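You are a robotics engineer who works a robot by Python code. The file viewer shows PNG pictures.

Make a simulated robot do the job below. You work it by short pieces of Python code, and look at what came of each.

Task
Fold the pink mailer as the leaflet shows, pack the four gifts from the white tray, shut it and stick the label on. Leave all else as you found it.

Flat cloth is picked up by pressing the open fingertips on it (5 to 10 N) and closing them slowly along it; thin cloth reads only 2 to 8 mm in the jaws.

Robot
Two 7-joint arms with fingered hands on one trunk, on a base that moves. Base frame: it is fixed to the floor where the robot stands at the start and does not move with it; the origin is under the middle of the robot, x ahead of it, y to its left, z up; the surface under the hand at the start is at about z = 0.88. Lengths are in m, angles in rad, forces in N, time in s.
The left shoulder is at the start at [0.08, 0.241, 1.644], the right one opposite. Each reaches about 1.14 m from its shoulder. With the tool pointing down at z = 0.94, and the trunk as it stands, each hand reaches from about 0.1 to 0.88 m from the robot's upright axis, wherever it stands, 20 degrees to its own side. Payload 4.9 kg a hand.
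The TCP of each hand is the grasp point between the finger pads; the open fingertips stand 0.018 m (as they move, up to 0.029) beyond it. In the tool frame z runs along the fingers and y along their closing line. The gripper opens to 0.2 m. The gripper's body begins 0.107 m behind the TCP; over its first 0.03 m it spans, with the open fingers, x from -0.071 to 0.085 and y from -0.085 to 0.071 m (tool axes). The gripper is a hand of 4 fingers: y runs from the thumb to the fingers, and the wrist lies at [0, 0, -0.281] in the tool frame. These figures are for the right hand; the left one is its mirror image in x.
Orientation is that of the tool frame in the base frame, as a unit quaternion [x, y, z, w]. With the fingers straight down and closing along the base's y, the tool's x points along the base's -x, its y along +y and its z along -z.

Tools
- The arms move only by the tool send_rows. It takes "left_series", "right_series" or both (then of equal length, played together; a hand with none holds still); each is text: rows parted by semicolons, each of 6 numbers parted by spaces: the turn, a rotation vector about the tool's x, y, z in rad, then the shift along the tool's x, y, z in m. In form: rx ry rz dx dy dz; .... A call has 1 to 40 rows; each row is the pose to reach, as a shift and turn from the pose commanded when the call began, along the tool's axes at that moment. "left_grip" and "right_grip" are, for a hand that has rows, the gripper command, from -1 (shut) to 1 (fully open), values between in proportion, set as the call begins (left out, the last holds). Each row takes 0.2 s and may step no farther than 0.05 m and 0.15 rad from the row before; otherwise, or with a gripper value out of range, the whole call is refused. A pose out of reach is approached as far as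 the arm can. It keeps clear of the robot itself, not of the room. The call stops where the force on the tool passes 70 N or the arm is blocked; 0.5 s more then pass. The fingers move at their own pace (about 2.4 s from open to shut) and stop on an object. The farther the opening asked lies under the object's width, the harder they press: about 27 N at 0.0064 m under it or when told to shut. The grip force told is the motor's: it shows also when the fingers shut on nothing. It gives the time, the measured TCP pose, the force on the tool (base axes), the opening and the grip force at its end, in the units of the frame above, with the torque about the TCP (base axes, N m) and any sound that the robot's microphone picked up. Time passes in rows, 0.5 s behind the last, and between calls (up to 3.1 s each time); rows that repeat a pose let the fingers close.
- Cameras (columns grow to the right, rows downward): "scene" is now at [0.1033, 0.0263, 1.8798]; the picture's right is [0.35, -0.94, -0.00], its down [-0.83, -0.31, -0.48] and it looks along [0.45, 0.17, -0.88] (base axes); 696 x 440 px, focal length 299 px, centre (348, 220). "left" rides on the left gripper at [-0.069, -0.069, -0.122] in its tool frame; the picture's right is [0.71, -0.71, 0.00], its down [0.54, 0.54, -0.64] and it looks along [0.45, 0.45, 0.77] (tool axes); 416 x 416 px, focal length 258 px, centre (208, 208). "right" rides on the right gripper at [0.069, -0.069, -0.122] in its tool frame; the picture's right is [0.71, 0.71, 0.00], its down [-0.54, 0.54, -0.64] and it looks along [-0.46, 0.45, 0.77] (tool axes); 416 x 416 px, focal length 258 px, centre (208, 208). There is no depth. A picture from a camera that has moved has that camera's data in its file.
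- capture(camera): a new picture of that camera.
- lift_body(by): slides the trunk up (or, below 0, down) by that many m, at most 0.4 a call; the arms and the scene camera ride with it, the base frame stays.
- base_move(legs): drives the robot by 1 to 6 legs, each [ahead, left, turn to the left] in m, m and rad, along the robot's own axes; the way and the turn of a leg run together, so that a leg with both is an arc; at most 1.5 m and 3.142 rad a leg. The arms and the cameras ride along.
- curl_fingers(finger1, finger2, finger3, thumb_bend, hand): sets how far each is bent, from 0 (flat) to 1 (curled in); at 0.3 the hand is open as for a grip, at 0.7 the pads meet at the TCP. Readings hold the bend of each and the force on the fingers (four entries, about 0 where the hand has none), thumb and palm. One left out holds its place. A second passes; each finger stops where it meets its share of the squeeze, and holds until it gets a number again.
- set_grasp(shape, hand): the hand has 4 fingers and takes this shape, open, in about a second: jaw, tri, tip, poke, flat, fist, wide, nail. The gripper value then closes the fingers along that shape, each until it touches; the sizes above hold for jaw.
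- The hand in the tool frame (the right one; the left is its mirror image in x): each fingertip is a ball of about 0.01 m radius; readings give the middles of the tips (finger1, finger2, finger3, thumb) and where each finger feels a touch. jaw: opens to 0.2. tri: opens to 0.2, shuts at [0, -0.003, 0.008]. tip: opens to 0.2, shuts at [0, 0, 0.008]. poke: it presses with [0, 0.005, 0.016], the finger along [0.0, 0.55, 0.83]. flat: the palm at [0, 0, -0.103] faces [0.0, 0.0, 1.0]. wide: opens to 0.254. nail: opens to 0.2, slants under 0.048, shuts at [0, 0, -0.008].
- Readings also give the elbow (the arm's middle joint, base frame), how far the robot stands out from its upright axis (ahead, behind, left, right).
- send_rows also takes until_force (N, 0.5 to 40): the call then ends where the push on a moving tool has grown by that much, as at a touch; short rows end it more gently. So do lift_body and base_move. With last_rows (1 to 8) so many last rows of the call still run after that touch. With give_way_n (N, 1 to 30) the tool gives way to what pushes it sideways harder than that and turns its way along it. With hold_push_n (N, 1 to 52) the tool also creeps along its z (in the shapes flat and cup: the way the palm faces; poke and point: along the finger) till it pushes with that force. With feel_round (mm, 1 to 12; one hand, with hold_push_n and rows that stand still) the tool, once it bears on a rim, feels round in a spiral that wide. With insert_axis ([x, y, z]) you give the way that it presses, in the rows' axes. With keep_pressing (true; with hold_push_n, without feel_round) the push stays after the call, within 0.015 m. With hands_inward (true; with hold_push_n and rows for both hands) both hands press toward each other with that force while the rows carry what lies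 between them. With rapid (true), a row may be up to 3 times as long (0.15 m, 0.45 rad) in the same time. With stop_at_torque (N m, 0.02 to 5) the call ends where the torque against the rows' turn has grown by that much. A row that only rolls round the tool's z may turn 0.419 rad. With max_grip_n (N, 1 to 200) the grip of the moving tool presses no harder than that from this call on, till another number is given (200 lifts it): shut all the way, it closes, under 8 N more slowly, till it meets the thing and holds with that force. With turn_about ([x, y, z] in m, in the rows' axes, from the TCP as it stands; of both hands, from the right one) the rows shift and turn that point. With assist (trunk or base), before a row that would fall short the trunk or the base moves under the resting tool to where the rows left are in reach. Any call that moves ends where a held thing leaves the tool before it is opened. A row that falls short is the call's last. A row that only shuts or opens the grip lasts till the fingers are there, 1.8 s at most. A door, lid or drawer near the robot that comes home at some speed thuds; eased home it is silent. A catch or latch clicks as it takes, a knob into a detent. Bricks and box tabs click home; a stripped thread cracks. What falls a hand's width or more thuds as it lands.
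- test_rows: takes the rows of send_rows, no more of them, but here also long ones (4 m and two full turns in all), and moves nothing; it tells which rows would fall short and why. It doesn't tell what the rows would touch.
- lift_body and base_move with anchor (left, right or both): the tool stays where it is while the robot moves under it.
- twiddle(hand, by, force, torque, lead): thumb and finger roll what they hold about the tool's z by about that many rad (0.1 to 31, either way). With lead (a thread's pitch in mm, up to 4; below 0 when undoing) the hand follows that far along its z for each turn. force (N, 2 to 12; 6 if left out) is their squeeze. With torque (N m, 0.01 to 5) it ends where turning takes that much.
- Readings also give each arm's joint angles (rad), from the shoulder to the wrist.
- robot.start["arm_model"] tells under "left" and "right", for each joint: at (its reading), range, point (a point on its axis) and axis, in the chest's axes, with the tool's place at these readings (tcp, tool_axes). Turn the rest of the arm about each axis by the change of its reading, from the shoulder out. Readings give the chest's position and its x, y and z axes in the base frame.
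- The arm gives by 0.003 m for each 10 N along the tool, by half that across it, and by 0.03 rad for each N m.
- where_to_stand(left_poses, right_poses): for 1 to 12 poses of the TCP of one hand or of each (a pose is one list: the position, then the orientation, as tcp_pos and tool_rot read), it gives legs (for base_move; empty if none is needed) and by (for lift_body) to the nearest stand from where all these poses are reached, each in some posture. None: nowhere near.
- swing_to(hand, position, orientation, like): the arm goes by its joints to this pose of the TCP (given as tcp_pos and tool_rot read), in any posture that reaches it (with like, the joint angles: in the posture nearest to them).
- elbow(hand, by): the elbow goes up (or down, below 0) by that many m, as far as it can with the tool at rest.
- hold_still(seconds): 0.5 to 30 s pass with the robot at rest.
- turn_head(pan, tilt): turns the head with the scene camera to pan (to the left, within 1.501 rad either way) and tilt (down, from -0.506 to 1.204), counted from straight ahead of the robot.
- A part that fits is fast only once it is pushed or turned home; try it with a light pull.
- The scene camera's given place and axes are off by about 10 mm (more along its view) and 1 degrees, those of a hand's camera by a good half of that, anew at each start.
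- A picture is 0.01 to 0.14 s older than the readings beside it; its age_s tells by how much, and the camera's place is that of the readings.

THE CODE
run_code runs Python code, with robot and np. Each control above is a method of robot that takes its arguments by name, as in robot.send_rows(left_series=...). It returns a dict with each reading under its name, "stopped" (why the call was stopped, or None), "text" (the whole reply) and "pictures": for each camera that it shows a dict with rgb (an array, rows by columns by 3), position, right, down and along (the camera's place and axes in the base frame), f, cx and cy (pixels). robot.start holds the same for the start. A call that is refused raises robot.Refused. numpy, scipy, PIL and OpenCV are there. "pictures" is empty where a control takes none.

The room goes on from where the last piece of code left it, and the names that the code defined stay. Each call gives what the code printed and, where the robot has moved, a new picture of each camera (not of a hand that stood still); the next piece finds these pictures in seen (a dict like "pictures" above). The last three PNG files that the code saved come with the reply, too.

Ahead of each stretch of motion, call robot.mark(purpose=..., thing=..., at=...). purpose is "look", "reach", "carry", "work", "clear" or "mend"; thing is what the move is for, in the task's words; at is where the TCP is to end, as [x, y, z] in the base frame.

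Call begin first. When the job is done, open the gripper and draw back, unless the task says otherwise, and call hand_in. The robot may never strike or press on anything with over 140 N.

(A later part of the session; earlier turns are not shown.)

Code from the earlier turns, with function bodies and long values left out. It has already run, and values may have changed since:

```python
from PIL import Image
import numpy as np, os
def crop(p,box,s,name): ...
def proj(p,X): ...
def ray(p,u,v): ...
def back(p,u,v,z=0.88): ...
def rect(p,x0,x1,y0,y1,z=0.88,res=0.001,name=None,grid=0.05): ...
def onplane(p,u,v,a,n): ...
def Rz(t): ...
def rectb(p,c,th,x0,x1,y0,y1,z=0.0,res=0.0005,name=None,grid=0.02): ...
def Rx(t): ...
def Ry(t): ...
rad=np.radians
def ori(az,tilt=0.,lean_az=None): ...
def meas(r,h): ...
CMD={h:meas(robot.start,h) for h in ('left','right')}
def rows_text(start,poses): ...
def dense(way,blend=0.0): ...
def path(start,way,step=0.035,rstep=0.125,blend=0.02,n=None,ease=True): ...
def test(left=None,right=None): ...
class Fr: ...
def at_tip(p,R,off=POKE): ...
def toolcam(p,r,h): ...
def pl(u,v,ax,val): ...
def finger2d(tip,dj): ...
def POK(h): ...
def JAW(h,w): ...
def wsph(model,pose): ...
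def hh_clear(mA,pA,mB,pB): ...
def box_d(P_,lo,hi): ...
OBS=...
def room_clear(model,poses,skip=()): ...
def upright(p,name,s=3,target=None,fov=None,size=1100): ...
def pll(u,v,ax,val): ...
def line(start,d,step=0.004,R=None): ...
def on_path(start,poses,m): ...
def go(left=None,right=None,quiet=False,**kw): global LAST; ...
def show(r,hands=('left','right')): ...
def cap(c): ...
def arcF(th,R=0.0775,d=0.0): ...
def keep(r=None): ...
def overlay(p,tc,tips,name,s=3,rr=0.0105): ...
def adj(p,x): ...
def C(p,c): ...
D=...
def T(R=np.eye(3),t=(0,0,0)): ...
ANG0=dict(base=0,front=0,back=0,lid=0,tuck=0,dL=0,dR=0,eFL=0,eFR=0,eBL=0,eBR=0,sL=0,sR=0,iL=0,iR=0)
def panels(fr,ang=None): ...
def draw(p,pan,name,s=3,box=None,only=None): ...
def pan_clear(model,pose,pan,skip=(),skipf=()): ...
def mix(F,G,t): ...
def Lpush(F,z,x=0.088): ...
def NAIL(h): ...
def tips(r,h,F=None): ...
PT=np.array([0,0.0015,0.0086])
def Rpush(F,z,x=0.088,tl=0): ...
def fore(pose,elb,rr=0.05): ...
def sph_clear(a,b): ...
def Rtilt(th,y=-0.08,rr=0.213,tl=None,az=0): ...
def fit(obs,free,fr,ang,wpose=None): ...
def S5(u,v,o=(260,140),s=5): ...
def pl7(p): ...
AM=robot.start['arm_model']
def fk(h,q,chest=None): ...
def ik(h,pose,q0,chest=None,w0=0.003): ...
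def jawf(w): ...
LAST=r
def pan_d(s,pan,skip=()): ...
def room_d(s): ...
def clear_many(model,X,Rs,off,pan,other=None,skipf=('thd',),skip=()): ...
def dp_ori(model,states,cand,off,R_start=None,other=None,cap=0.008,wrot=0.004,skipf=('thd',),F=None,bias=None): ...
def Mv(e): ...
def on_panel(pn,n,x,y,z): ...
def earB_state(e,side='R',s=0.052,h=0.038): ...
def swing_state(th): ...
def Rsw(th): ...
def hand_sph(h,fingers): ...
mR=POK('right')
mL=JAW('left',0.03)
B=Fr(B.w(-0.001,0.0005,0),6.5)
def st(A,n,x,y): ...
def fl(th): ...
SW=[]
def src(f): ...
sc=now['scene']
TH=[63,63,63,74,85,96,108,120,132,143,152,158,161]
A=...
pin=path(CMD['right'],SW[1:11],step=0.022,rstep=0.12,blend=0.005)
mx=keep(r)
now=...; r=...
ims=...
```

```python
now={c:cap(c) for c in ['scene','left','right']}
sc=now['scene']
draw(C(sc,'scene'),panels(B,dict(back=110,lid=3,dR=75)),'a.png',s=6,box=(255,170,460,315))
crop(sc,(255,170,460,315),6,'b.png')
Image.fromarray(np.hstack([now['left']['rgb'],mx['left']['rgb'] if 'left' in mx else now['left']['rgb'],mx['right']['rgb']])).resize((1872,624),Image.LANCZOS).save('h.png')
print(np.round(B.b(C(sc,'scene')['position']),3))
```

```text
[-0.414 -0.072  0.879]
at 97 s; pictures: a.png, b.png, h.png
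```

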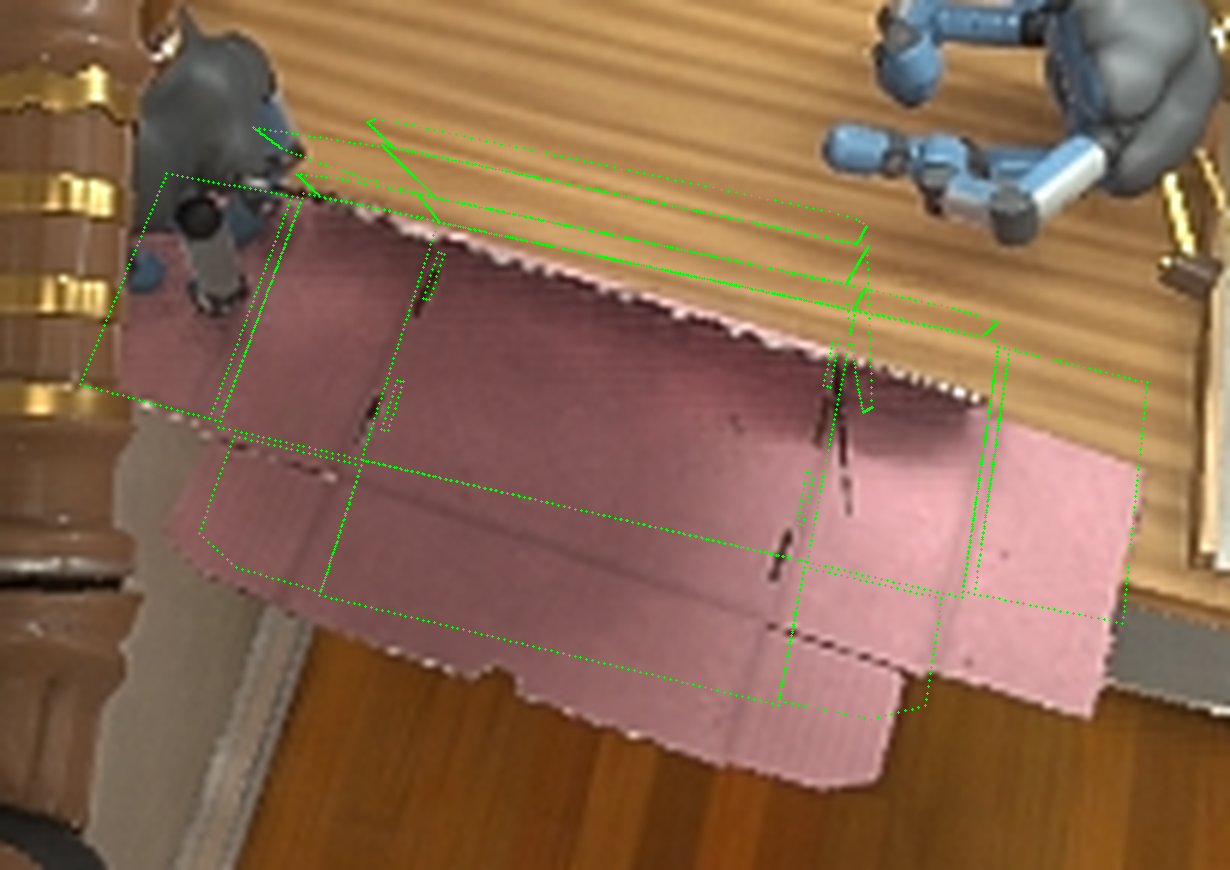

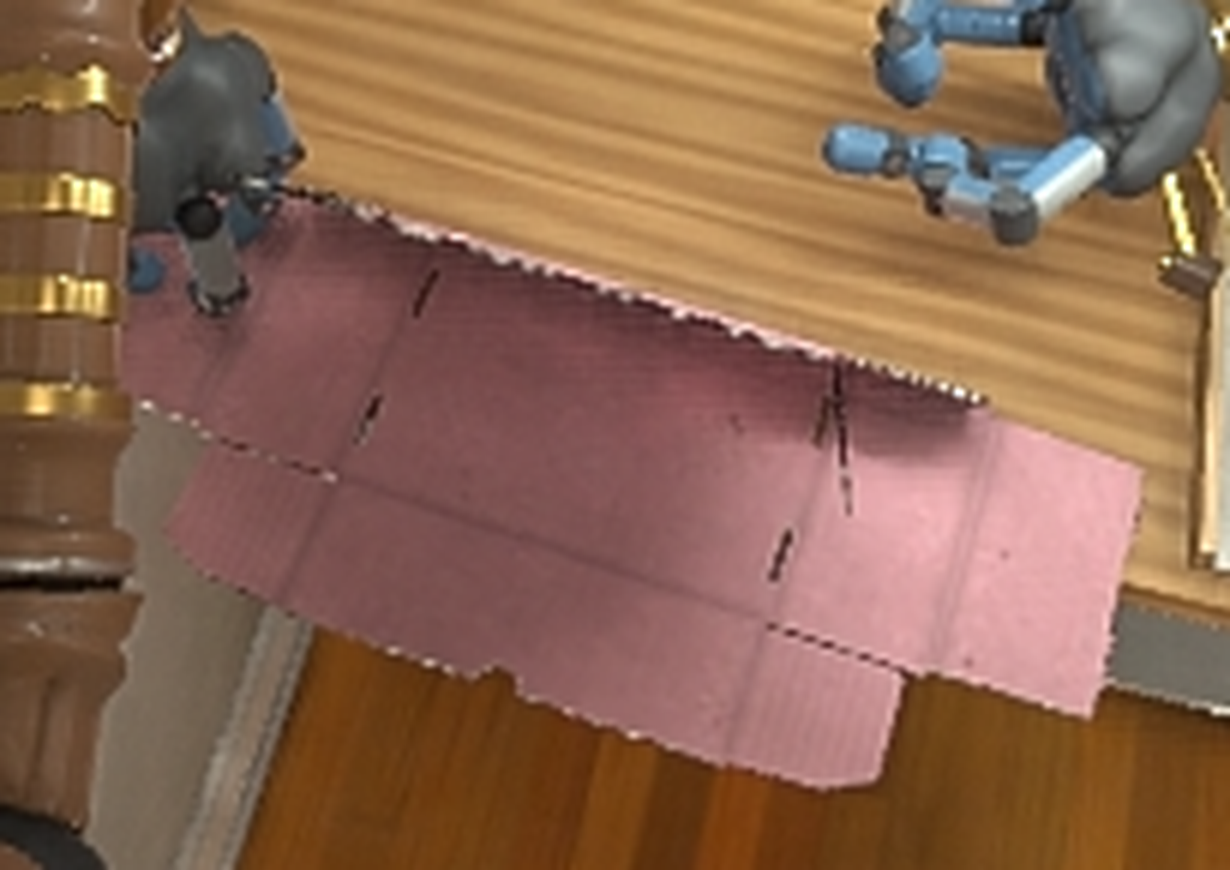

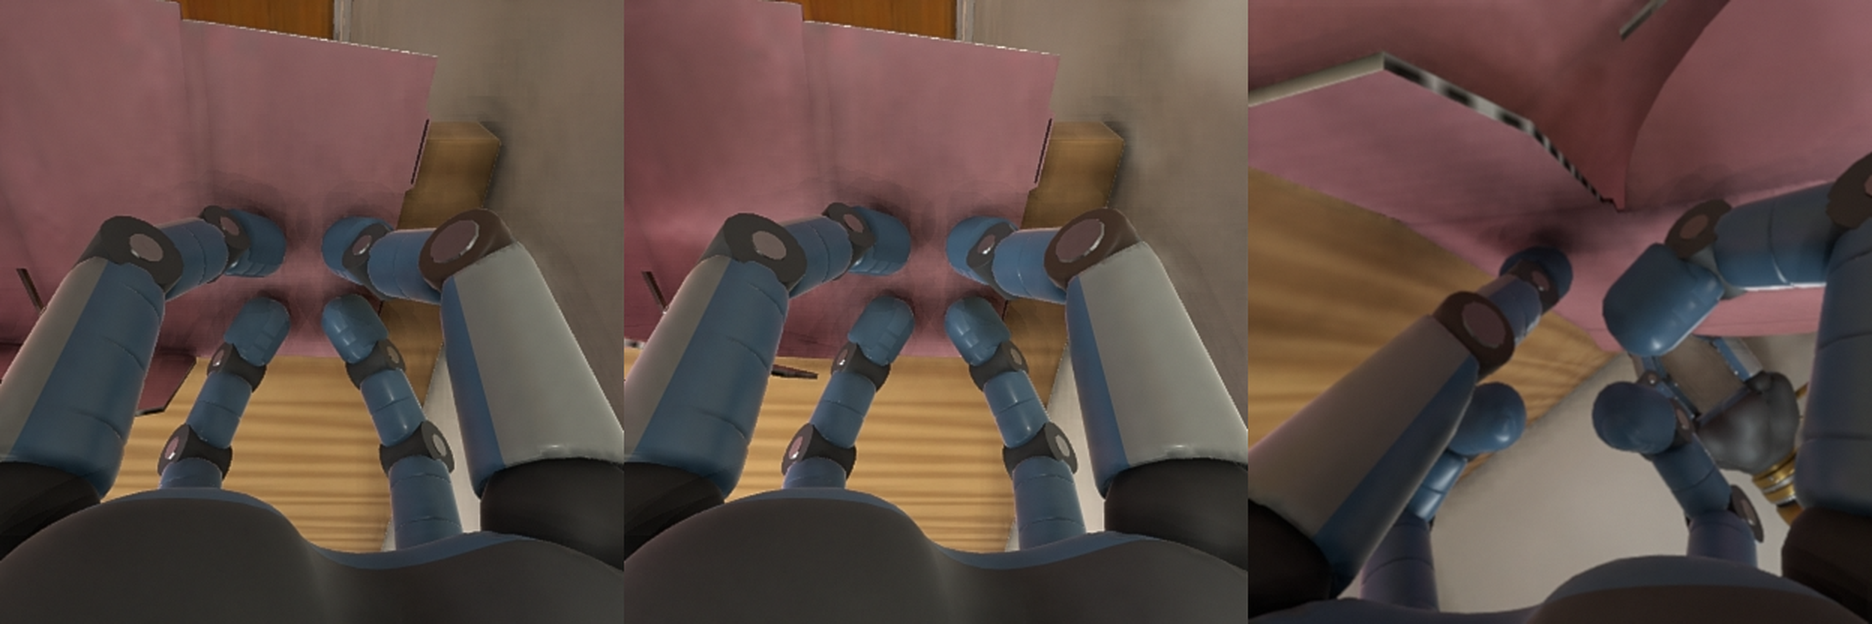

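```python
cs=C(sc,'scene'); cl=C(now['left'],'left'); cr=C(now['right'],'right')
def s6(u,v): return (255+u/6,170+v/6)
a,b=D['a'],D['b']
obs=[(cs,*s6(1142,470),'iR',(0.072*0+0.0695,-D['hi'])),(cs,*s6(1092,718),'iR',(-0.0695,-D['hi'])),
     (cs,*s6(765,625),'base',(-a,-b)),(cs,*s6(338,478),'base',(-a,b)),(cs,*s6(903,680),'eFR',(-0.003,-D['ear'])),
     (cs,*s6(728,766),'front',(-D['hf'],-D['bw'])),(cs,*s6(165,535),'eFL',(-0.060,D['ear'])),
     (cl,437/1.5,57/1.5,'iL',(-0.0695,D['hi']))]
B2,A2=fit(obs,['front'],B,dict(back=119,lid=0,dR=75),wpose=(0.05,0.05,20))
print(B2.c,B2.deg)
for th in (100,105,110,115,119,125,130):
    pn=panels(B2,dict(back=th,lid=0,dR=75)); print(th,pan_clear(mL,CMD['left'],pn,skip=('iL','sL','rL')),pan_clear(mL,CMD['left'],pn,skip=('iL','sL','rL','eBL')))
pn=panels(B2,dict(back=118,lid=0,dR=75))
draw(cs,pn,'a.png',s=6,box=(255,170,460,315)); draw(cl,pn,'b.png',s=3); draw(cr,pn,'c.png',s=3)
```

```text
shift [-2.6000e-02  2.4000e-03 -5.6445e+00] {'front': np.float64(4.4)} res [ 0.4  0.7 -0.1  0.3  1.6  0.1 -0.2  0.3  0.8 -0.7  0.2 -0.1  0.2  0.1
  1.6  0.4]
[0.47959279 0.14211276 0.8813    ] 0.8554782057720605
100 (0.0047, 'eBL', 'f2p') (0.0134, 'dL', 'kn')
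105 (0.0046, 'eBL', 'f2p') (0.0156, 'dL', 'kn')
110 (0.006, 'eBL', 'f2p') (0.0177, 'dL', 'palm')
115 (0.0086, 'eBL', 'f2p') (0.0102, 'dL', 'kn')
119 (0.0066, 'dL', 'kn') (0.0066, 'dL', 'kn')
125 (0.0071, 'dL', 'kn') (0.0071, 'dL', 'kn')
130 (0.0101, 'dL', 'f1p') (0.0101, 'dL', 'f1p')
at 97 s; pictures: a.png, b.png, c.png
```

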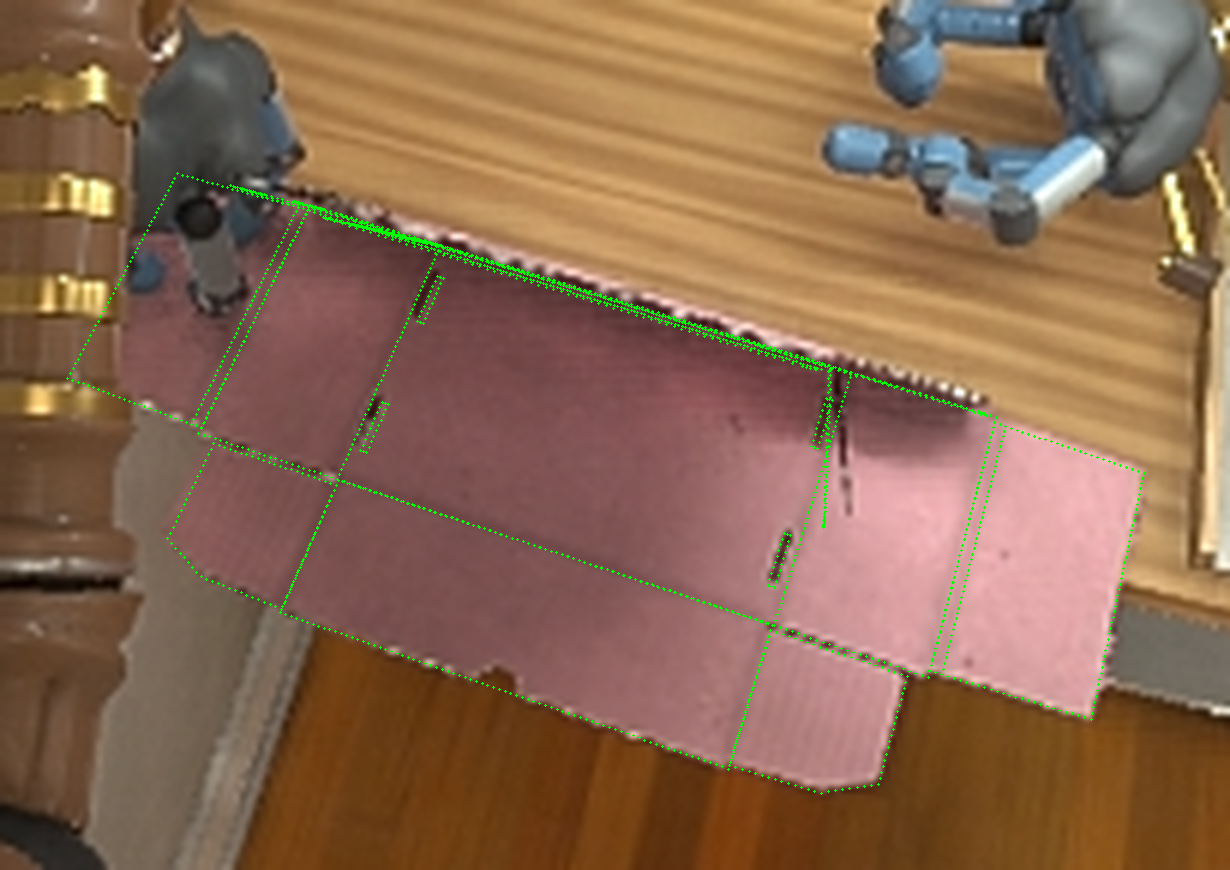

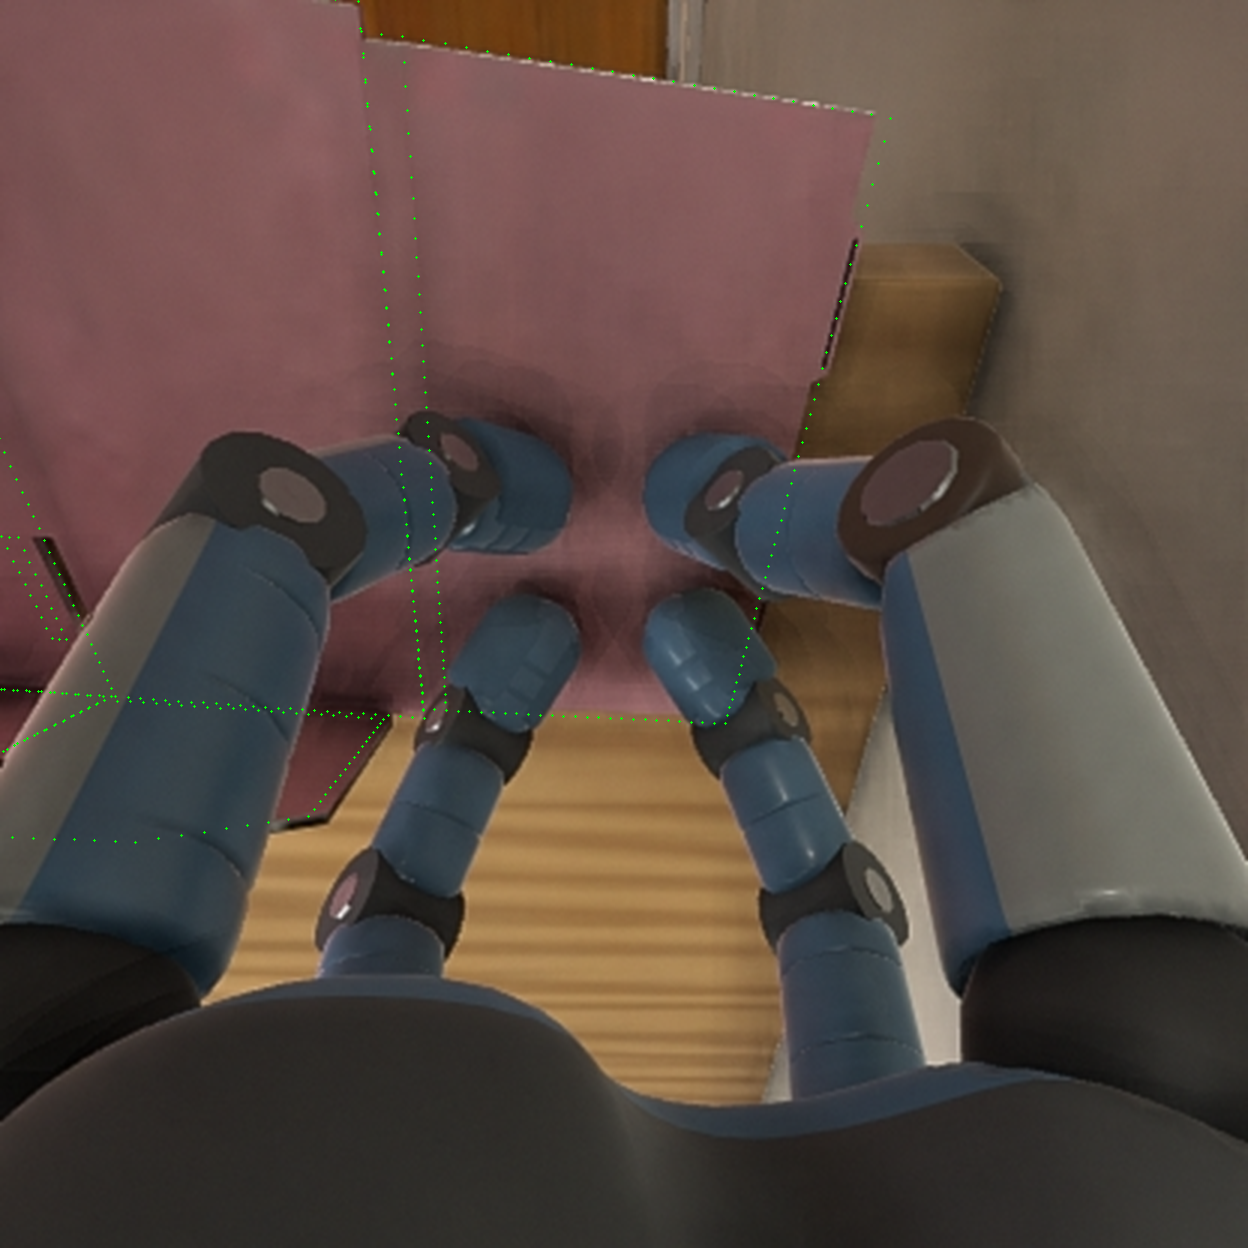

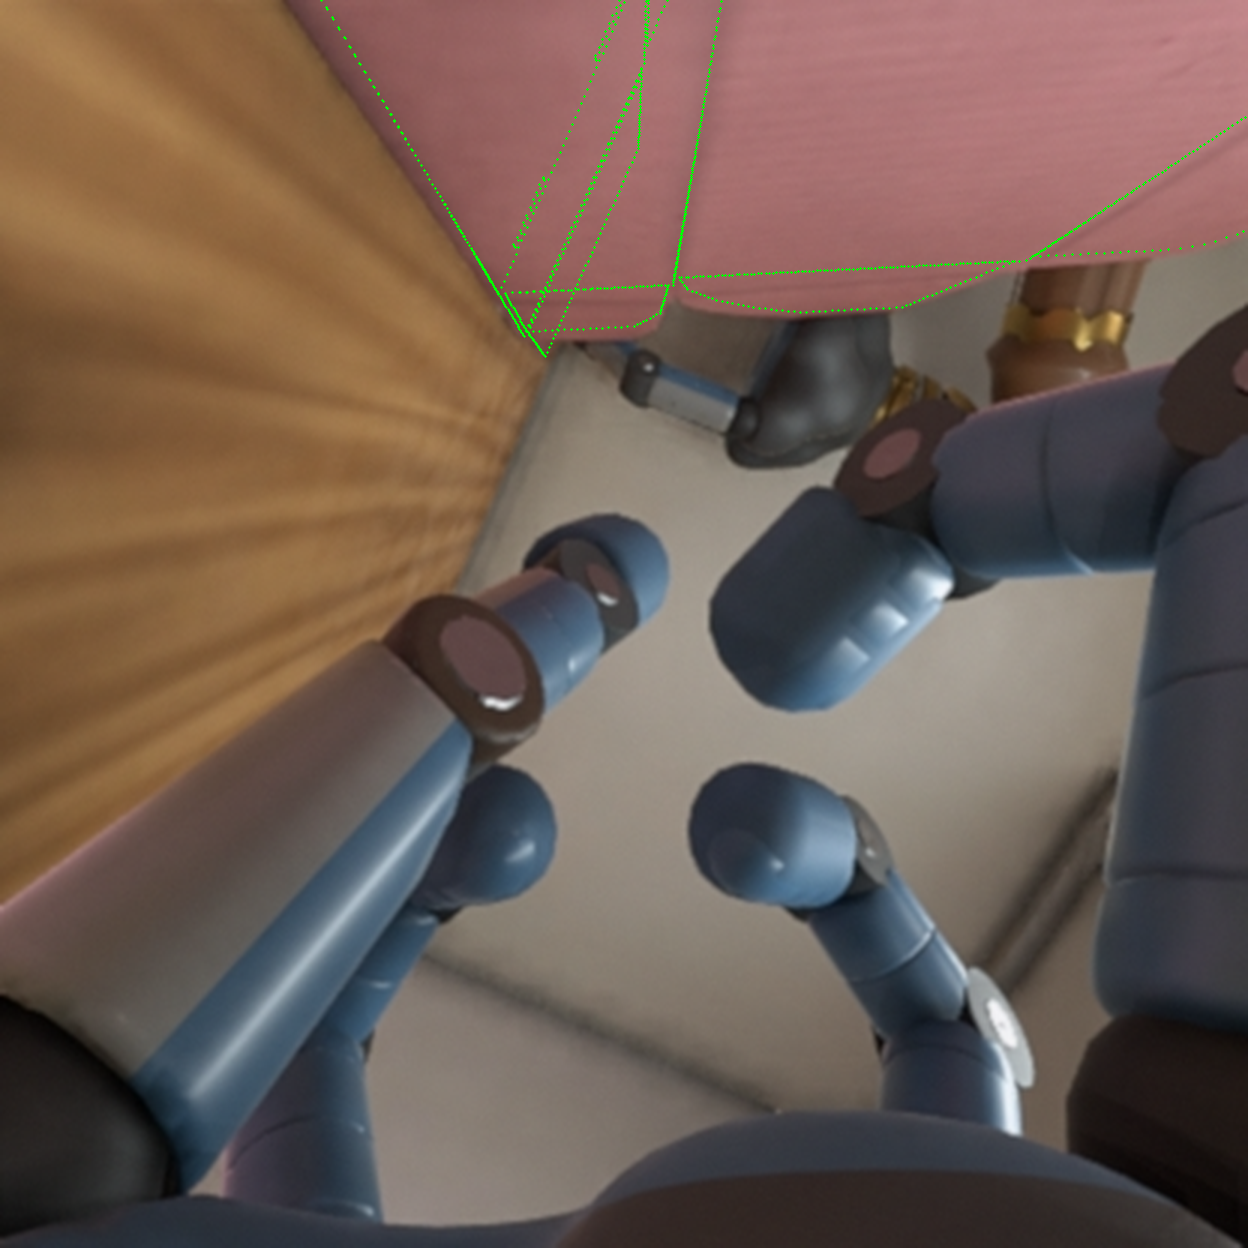

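```python
cm=C(mx['scene'],'scene')
crop(mx['scene'],(255,170,460,315),6,'b.png')
pn=panels(B2,dict(back=140,lid=0,dR=75))
draw(cm,pn,'a.png',s=6,box=(255,170,460,315)); draw(C(mx['right'],'right'),pn,'c.png',s=3)
print(B2.b(meas(LAST,'right')[0]))
tp=np.array([0.534,0.066,0.924]); print(B2.b(tp))
```

```text
[ 0.1514463  -0.08558345  0.1019    ]
[ 0.05326476 -0.0769166   0.0427    ]
at 97 s; pictures: b.png, a.png, c.png
```

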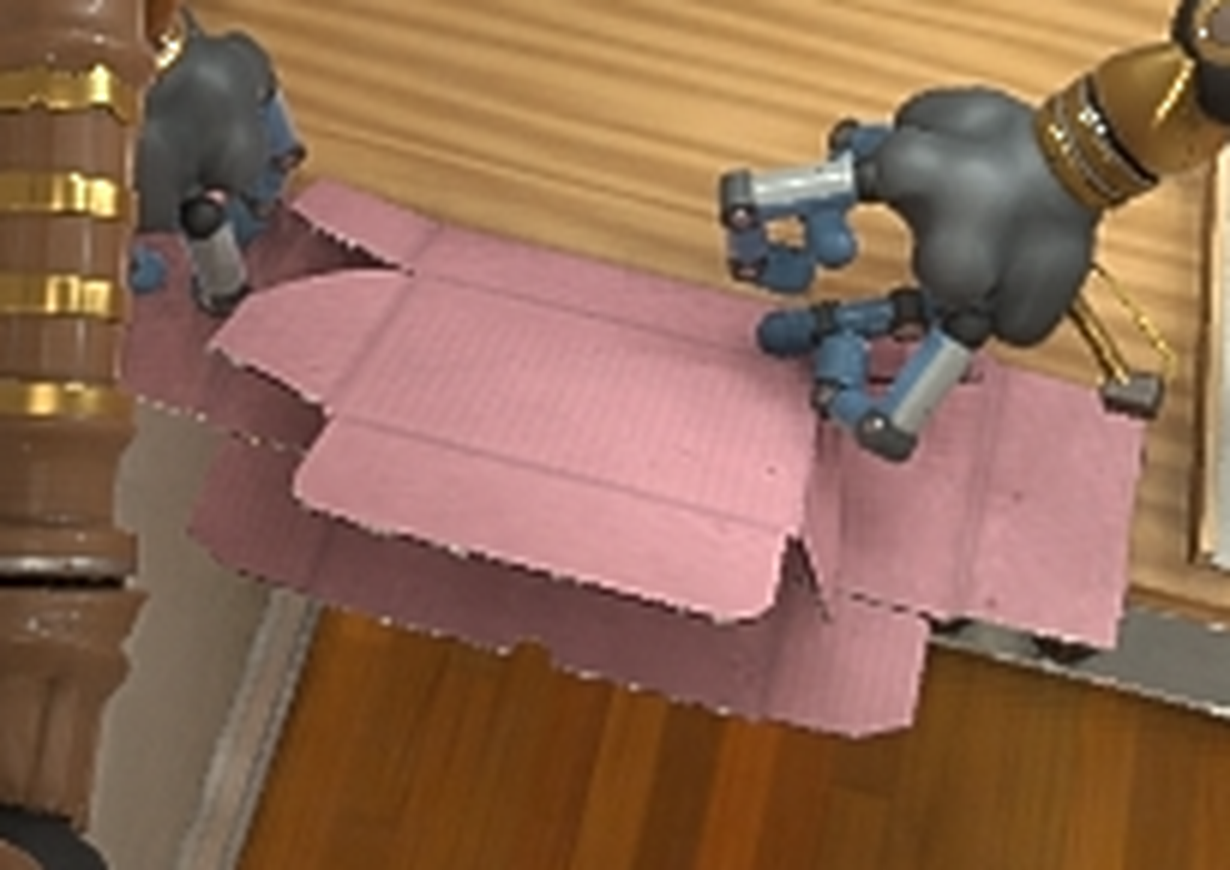

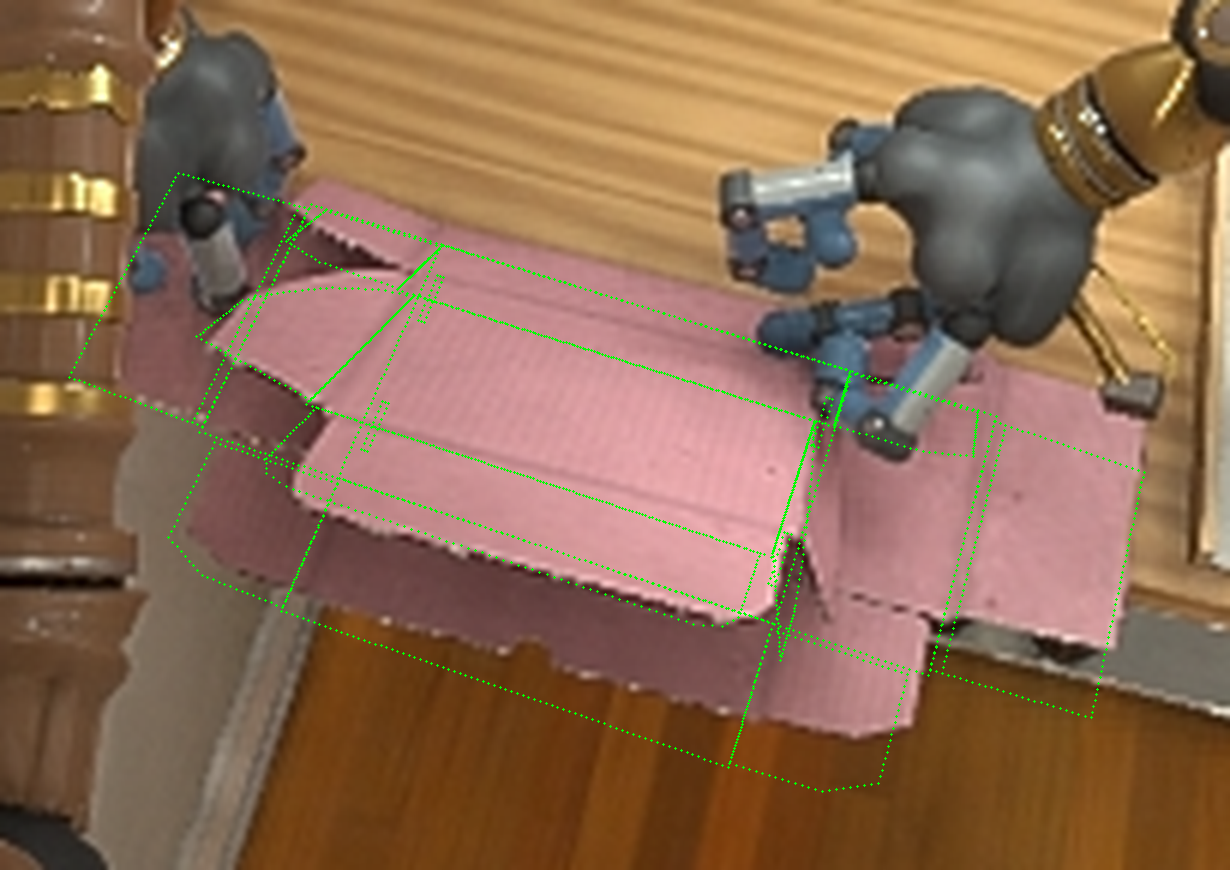

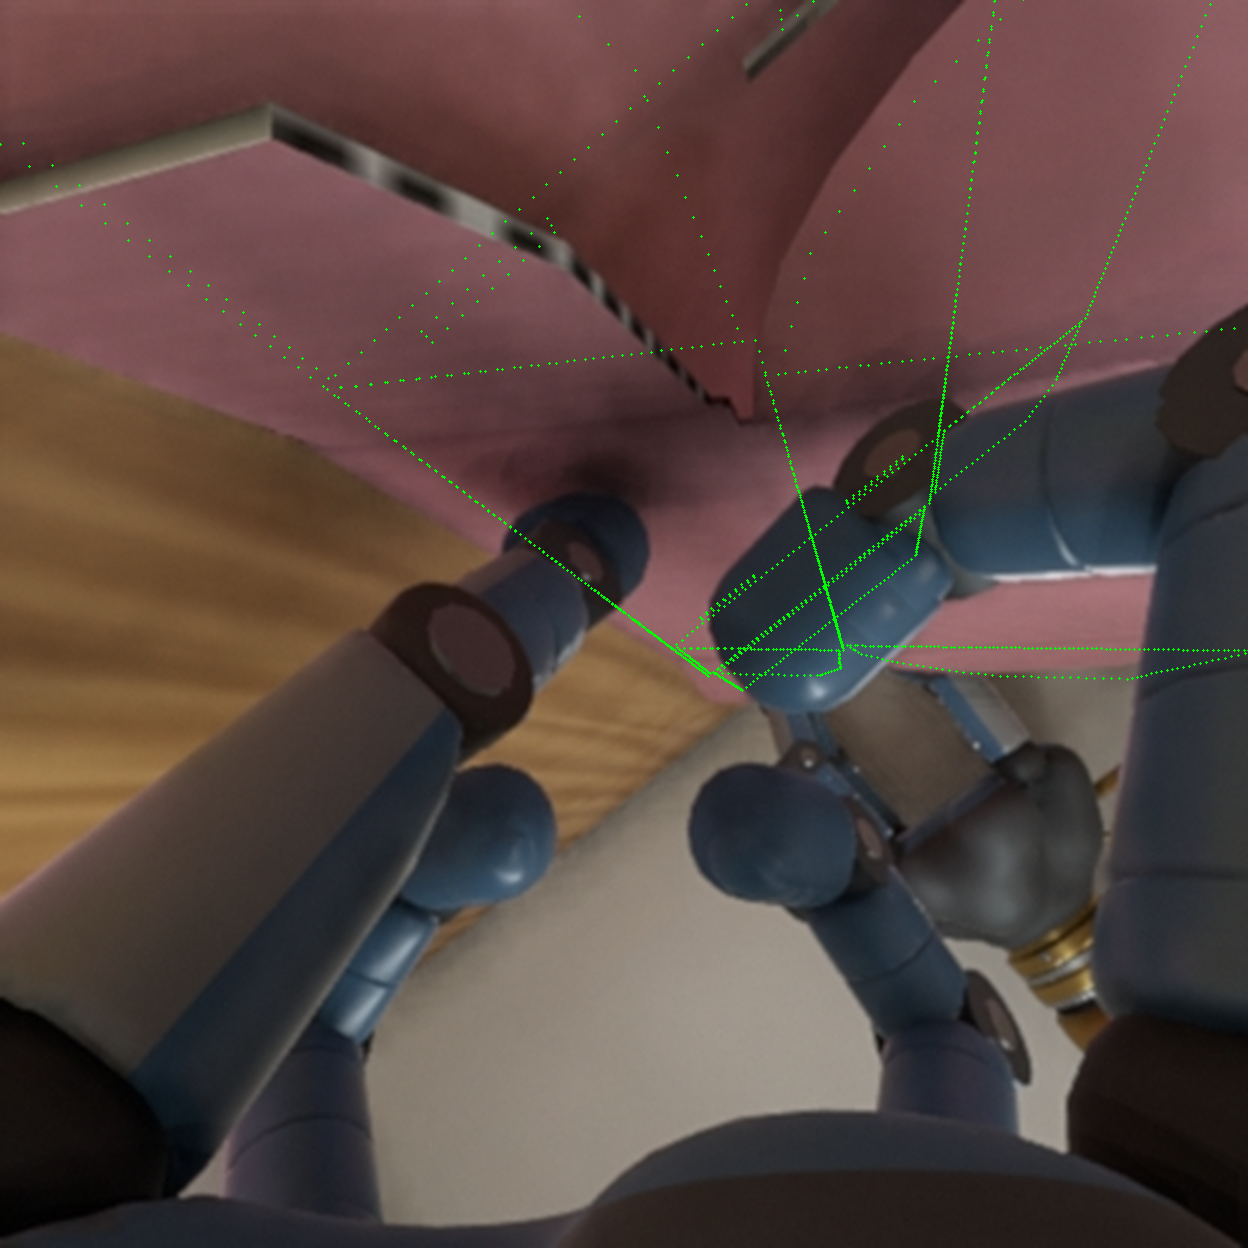

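```python
print(LAST['text'])
crop(now['right'],(170,60,340,180),8,'a.png')
crop(sc,(265,180,335,230),16,'b.png')
```

```text
time: 96.5
left_tcp_pos: [0.4894, 0.3876, 0.9022]
left_tool_rot: [0.899, 0.437, 0.001, 0.0]
left_force: [-2.4, -0.6, 21.4]
left_still pressing with: 22
left_moment: [-0.12, 0.1, -0.03]
left_grip_width: 0.0294
left_grip_force: 0.0
left_shape: jaw
left_bend: [0.64, 0.64, 0.64, 0.64]
left_finger forces: [3.9, 7.9, 2.6, 0.0, 7.8, 0.5]
left_fingertips: [[-0.0244, -0.0007, 0.0081], [0.001, 0.0264, 0.0076], [0.0241, 0.0002, 0.0075], [0.0004, -0.0246, 0.0078]]
left_touch: [[-0.0232, -0.0007, 0.0199], [-0.0023, 0.0246, 0.0199], [0.0226, 0.0008, 0.0201], [0.0, -0.0258, 0.0194]]
left_joint angles: [0.403, -0.023, -0.054, 1.955, 0.0, -1.929, -1.016]
left_elbow: [0.1091, 0.2499, 1.0758]
right_tcp_pos: [0.6323, 0.0588, 0.9832]
right_tool_rot: [-0.047, 0.785, 0.552, -0.276]
right_force: [-0.1, 0.5, 0.2]
right_moment: [0.05, 0.02, 0.01]
right_grip_width: 0.0
right_grip_force: 0.1
right_shape: poke
right_bend: [0.75, 0.75, 0.75, 0.8]
right_finger forces: [0.0, 0.0, 0.0, 0.0, 0.1, 0.1]
right_fingertips: [[0.034, 0.0, -0.0389], [-0.0004, 0.0346, -0.0391], [-0.0349, -0.0001, -0.0372], [0.0008, 0.0004, 0.0082]]
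right_joint angles: [0.209, 0.714, -0.831, 0.707, 1.806, -1.695, -1.504]
right_elbow: [0.3948, -0.2777, 1.2055]
right joints allow a turn about the tool's z of: [4.538, -1.396]
trunk travel left (down, up): [-0.542, 0.298]
robot x, y, heading: [-0.0007, 0.0038, -0.0]
stands out: [0.828, 0.3, 0.46, 0.364]
chest position: [0.0045, -0.0014, 1.5253]
chest axes: [[1.0, 0.0001, -0.0025], [-0.0001, 1.0, 0.0005], [0.0025, -0.0005, 1.0]]
head pan, tilt: [0.354, 1.073]
at 97 s; pictures: a.png, b.png
```

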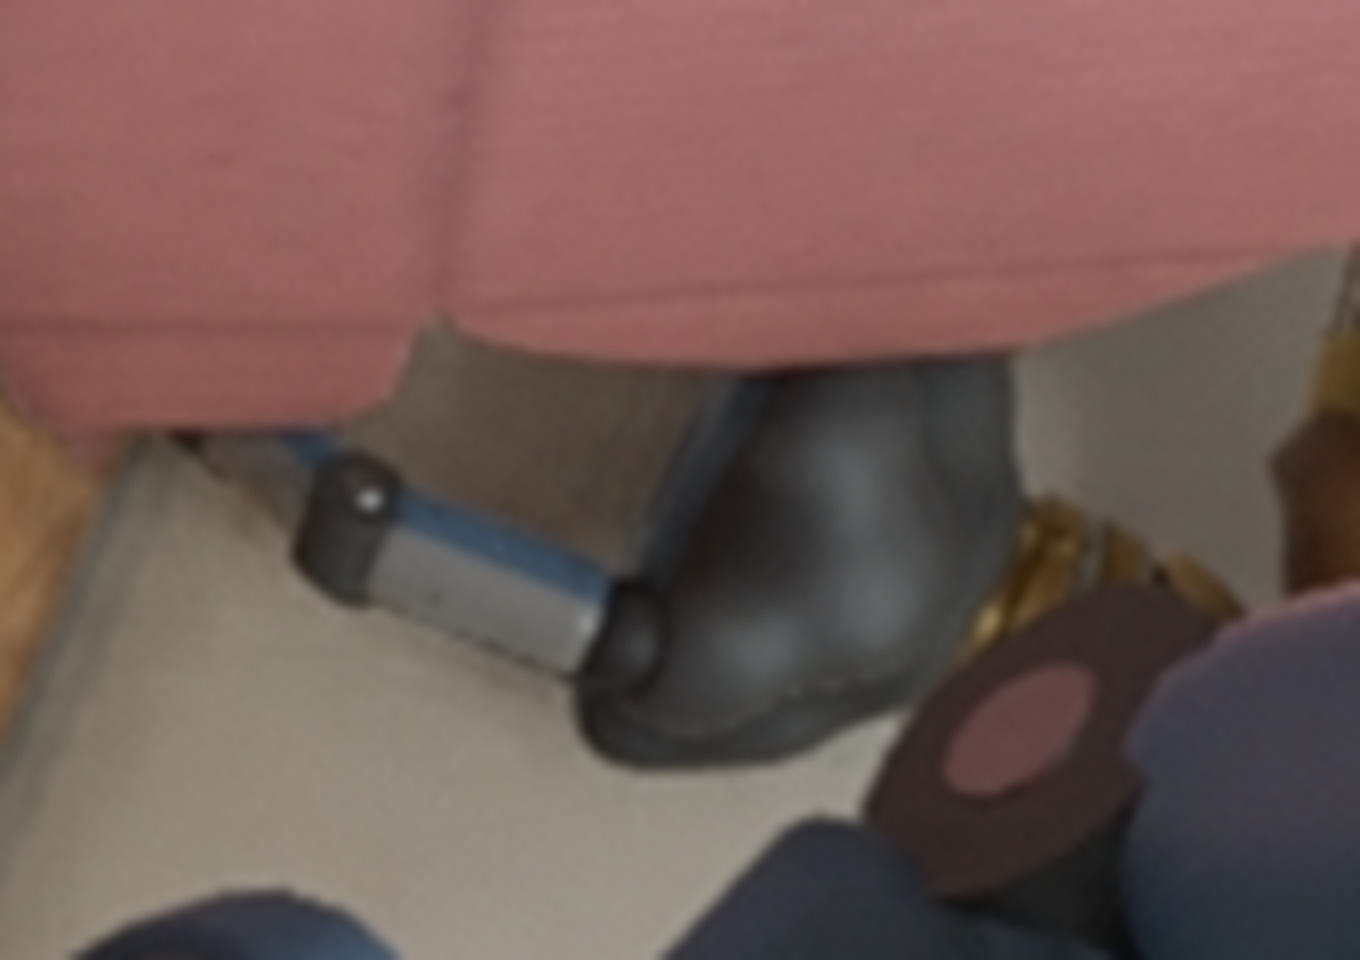

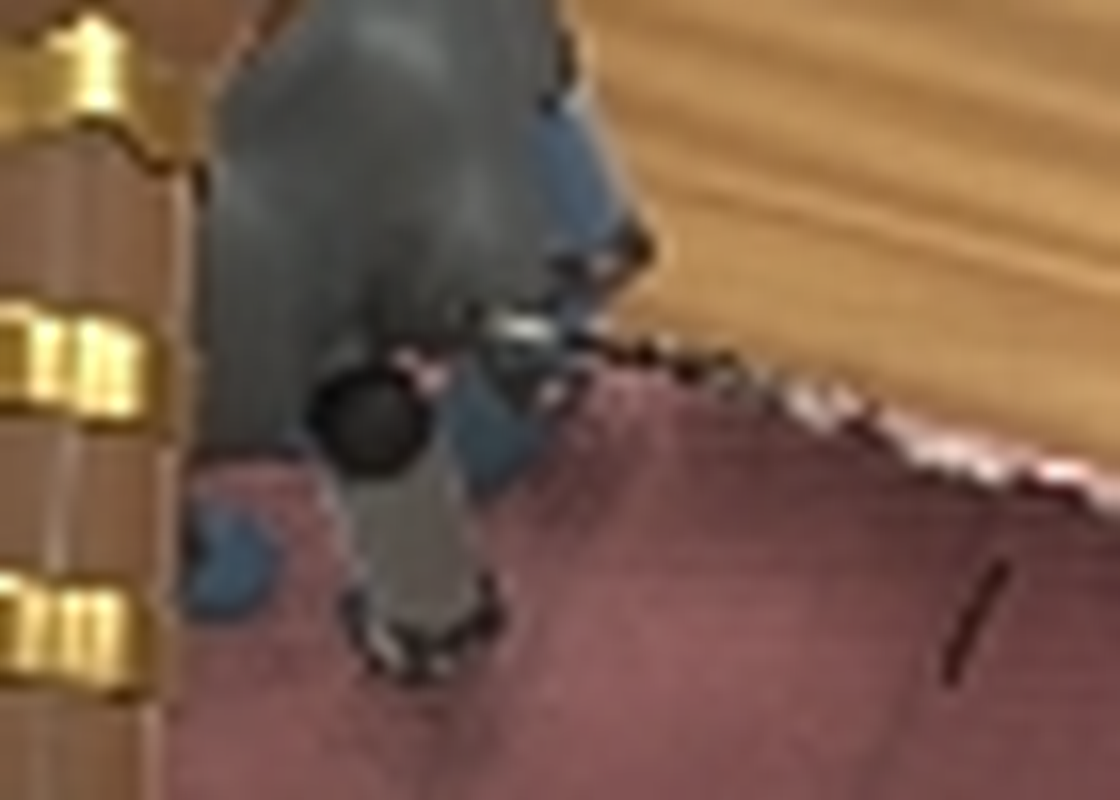

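```python
B=B2
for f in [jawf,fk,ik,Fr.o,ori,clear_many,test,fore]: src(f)
for w in (0,0.01,0.03,0.06,0.1,0.2): print(w,np.round(jawf(w),3).tolist())
print(OBS)
print(LAST['right_joint angles'], AM if not isinstance(AM,dict) else list(AM.keys()))
```

```text
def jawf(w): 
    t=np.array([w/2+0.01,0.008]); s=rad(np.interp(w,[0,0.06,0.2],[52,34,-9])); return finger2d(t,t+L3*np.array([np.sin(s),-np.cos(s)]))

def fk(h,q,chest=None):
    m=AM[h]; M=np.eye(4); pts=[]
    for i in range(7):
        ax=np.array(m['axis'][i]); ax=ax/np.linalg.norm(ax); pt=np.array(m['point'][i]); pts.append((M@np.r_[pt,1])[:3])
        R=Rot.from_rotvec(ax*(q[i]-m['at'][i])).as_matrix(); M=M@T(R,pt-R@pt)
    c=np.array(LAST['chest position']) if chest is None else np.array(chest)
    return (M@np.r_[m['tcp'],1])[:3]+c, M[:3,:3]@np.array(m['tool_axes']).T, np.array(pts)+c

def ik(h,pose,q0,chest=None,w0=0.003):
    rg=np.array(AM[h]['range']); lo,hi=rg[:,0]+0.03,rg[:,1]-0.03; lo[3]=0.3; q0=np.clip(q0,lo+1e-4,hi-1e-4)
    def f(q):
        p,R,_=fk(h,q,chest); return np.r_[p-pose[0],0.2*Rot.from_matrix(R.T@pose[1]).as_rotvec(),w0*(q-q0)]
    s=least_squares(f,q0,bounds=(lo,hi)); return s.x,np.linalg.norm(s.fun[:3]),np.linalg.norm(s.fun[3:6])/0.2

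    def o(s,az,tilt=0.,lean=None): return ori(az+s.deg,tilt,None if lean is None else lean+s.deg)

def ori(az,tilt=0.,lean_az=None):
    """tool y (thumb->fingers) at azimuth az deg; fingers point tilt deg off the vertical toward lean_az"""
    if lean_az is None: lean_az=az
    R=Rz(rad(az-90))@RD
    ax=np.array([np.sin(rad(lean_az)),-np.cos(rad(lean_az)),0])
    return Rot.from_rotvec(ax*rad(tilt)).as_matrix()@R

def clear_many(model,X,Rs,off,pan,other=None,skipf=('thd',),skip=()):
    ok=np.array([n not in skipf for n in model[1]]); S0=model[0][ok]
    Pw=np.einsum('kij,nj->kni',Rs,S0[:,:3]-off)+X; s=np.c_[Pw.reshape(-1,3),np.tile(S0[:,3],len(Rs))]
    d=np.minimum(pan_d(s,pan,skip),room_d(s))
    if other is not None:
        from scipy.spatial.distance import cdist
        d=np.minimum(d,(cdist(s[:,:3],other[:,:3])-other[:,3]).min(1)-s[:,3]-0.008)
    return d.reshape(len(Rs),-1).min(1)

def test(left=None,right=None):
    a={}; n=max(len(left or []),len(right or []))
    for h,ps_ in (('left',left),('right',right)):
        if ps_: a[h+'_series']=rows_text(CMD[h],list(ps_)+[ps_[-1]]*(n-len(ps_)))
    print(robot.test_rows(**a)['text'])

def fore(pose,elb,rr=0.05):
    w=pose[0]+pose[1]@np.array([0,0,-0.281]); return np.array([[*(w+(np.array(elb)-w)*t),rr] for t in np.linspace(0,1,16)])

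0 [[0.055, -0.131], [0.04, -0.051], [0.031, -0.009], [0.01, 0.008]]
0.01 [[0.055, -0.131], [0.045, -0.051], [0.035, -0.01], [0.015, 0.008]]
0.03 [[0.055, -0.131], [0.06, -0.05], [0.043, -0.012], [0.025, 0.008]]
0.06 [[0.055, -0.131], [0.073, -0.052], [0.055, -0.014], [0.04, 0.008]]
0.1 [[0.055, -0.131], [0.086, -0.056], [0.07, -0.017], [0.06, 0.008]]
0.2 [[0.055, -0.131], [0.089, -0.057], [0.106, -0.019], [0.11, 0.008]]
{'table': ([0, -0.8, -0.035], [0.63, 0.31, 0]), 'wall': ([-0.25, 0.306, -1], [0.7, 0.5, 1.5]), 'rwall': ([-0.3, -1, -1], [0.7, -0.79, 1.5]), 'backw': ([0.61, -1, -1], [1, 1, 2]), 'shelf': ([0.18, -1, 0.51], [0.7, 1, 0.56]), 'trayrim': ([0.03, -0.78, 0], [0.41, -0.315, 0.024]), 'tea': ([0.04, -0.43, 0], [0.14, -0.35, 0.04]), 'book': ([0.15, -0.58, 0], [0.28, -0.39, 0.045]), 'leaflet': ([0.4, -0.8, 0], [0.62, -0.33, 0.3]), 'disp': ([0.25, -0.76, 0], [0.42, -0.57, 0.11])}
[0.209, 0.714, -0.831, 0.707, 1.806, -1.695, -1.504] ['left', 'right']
at 97 s; pictures: none, as the robot has not moved
```

```python
_hs=hand_sph
def hand_sph(h,fingers):
    s,nm=_hs(h,fingers); ex_=[]
    for z in (-0.125,-0.148):
        for a_ in (30,60,120,150,210,240,300,330): ex_.append([0.051*np.cos(rad(a_)),0.051*np.sin(rad(a_)),z,0.018]); nm.append('body')
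    return np.r_[s,np.array(ex_)],nm
mR=POK('right'); mL=JAW('left',0.03); mL0=JAW('left',0.004)
print(len(mR[1]),'body' in mR[1], pan_clear(mL,CMD['left'],panels(B,dict(back=116,dR=70)),skip=('iL','sL','rL')), room_clear(mL,[CMD['left']]))
LH=(B.w(0.030,0.068,0.0205),B.o(-45))
for bk in (90,85,80,75): print(bk,pan_clear(mL0,LH,panels(B,dict(back=bk,dR=70)),skip=('base','front')))
for th in (110,120,130,140,145,150): print(th,pan_clear(mL0,LH,panels(B,dict(back=70,front=th)),skip=('base','back','lid')))
oL=wsph(mL0,LH)
q,e,er=ik('left',LH,np.array(LAST['left_joint angles'])); print(q.round(2),e,er); elL=fk('left',q)[2][3]; print(elL)
oL=np.r_[oL,fore(LH,elL)]
def frs(th,rho,Y,dz=0): 
    pn=panels(B,dict(back=80,dR=70,front=max(th,0))); return on_panel(pn,'front',-rho,Y,-0.0118+dz),pn
cand=[(az,tl) for az in range(-20,111,10) for tl in range(10,86,5)]
for Y in (-0.04,-0.06):
    sts=[frs(0,0.095,Y,-0.006),frs(0,0.062,Y,-0.004)]+[frs(t,0.062,Y) for t in (0,20,40,60,80,100,120,135,145)]
    print(Y,dp_ori(mR,sts,cand,PT,other=oL))
```

```text
78 True (-0.0006, 'dL', 'body') {'table': (-0.003, 'f1d', 0), 'wall': (0.006, 'body', 0)}
90 (-0.0152, 'lid', 'body')
85 (-0.0101, 'lid', 'body')
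80 (0.0026, 'lid', 'body')
75 (0.015, 'lid', 'body')
110 (0.0282, 'sL', 'f3m')
120 (0.024, 'front', 'f1p')
130 (0.0155, 'front', 'f1p')
140 (0.0082, 'front', 'f1m')
145 (0.0043, 'front', 'f1m')
150 (0.0016, 'front', 'f1m')
[ 0.21 -0.03 -0.27  1.96 -0.01 -1.93 -0.71] 1.0751793222202309e-05 8.601414678524308e-05
[0.10775474 0.23323509 1.07767263]
-0.04 [((0, 80), 0.0389), ((0, 80), 0.0094), ((0, 80), 0.0077), ((0, 75), 0.0123), ((0, 70), 0.0173), ((0, 65), 0.0222), ((0, 65), 0.026), ((0, 65), 0.0239), ((0, 65), 0.0189), ((0, 65), 0.0135), ((0, 65), 0.0093)]
-0.06 [((0, 80), 0.0389), ((0, 80), 0.0094), ((0, 80), 0.0077), ((0, 75), 0.0123), ((0, 70), 0.0173), ((0, 65), 0.0222), ((0, 65), 0.026), ((0, 65), 0.0239), ((0, 65), 0.0189), ((0, 65), 0.0135), ((0, 65), 0.0093)]
at 97 s; pictures: none, as the robot has not moved
```

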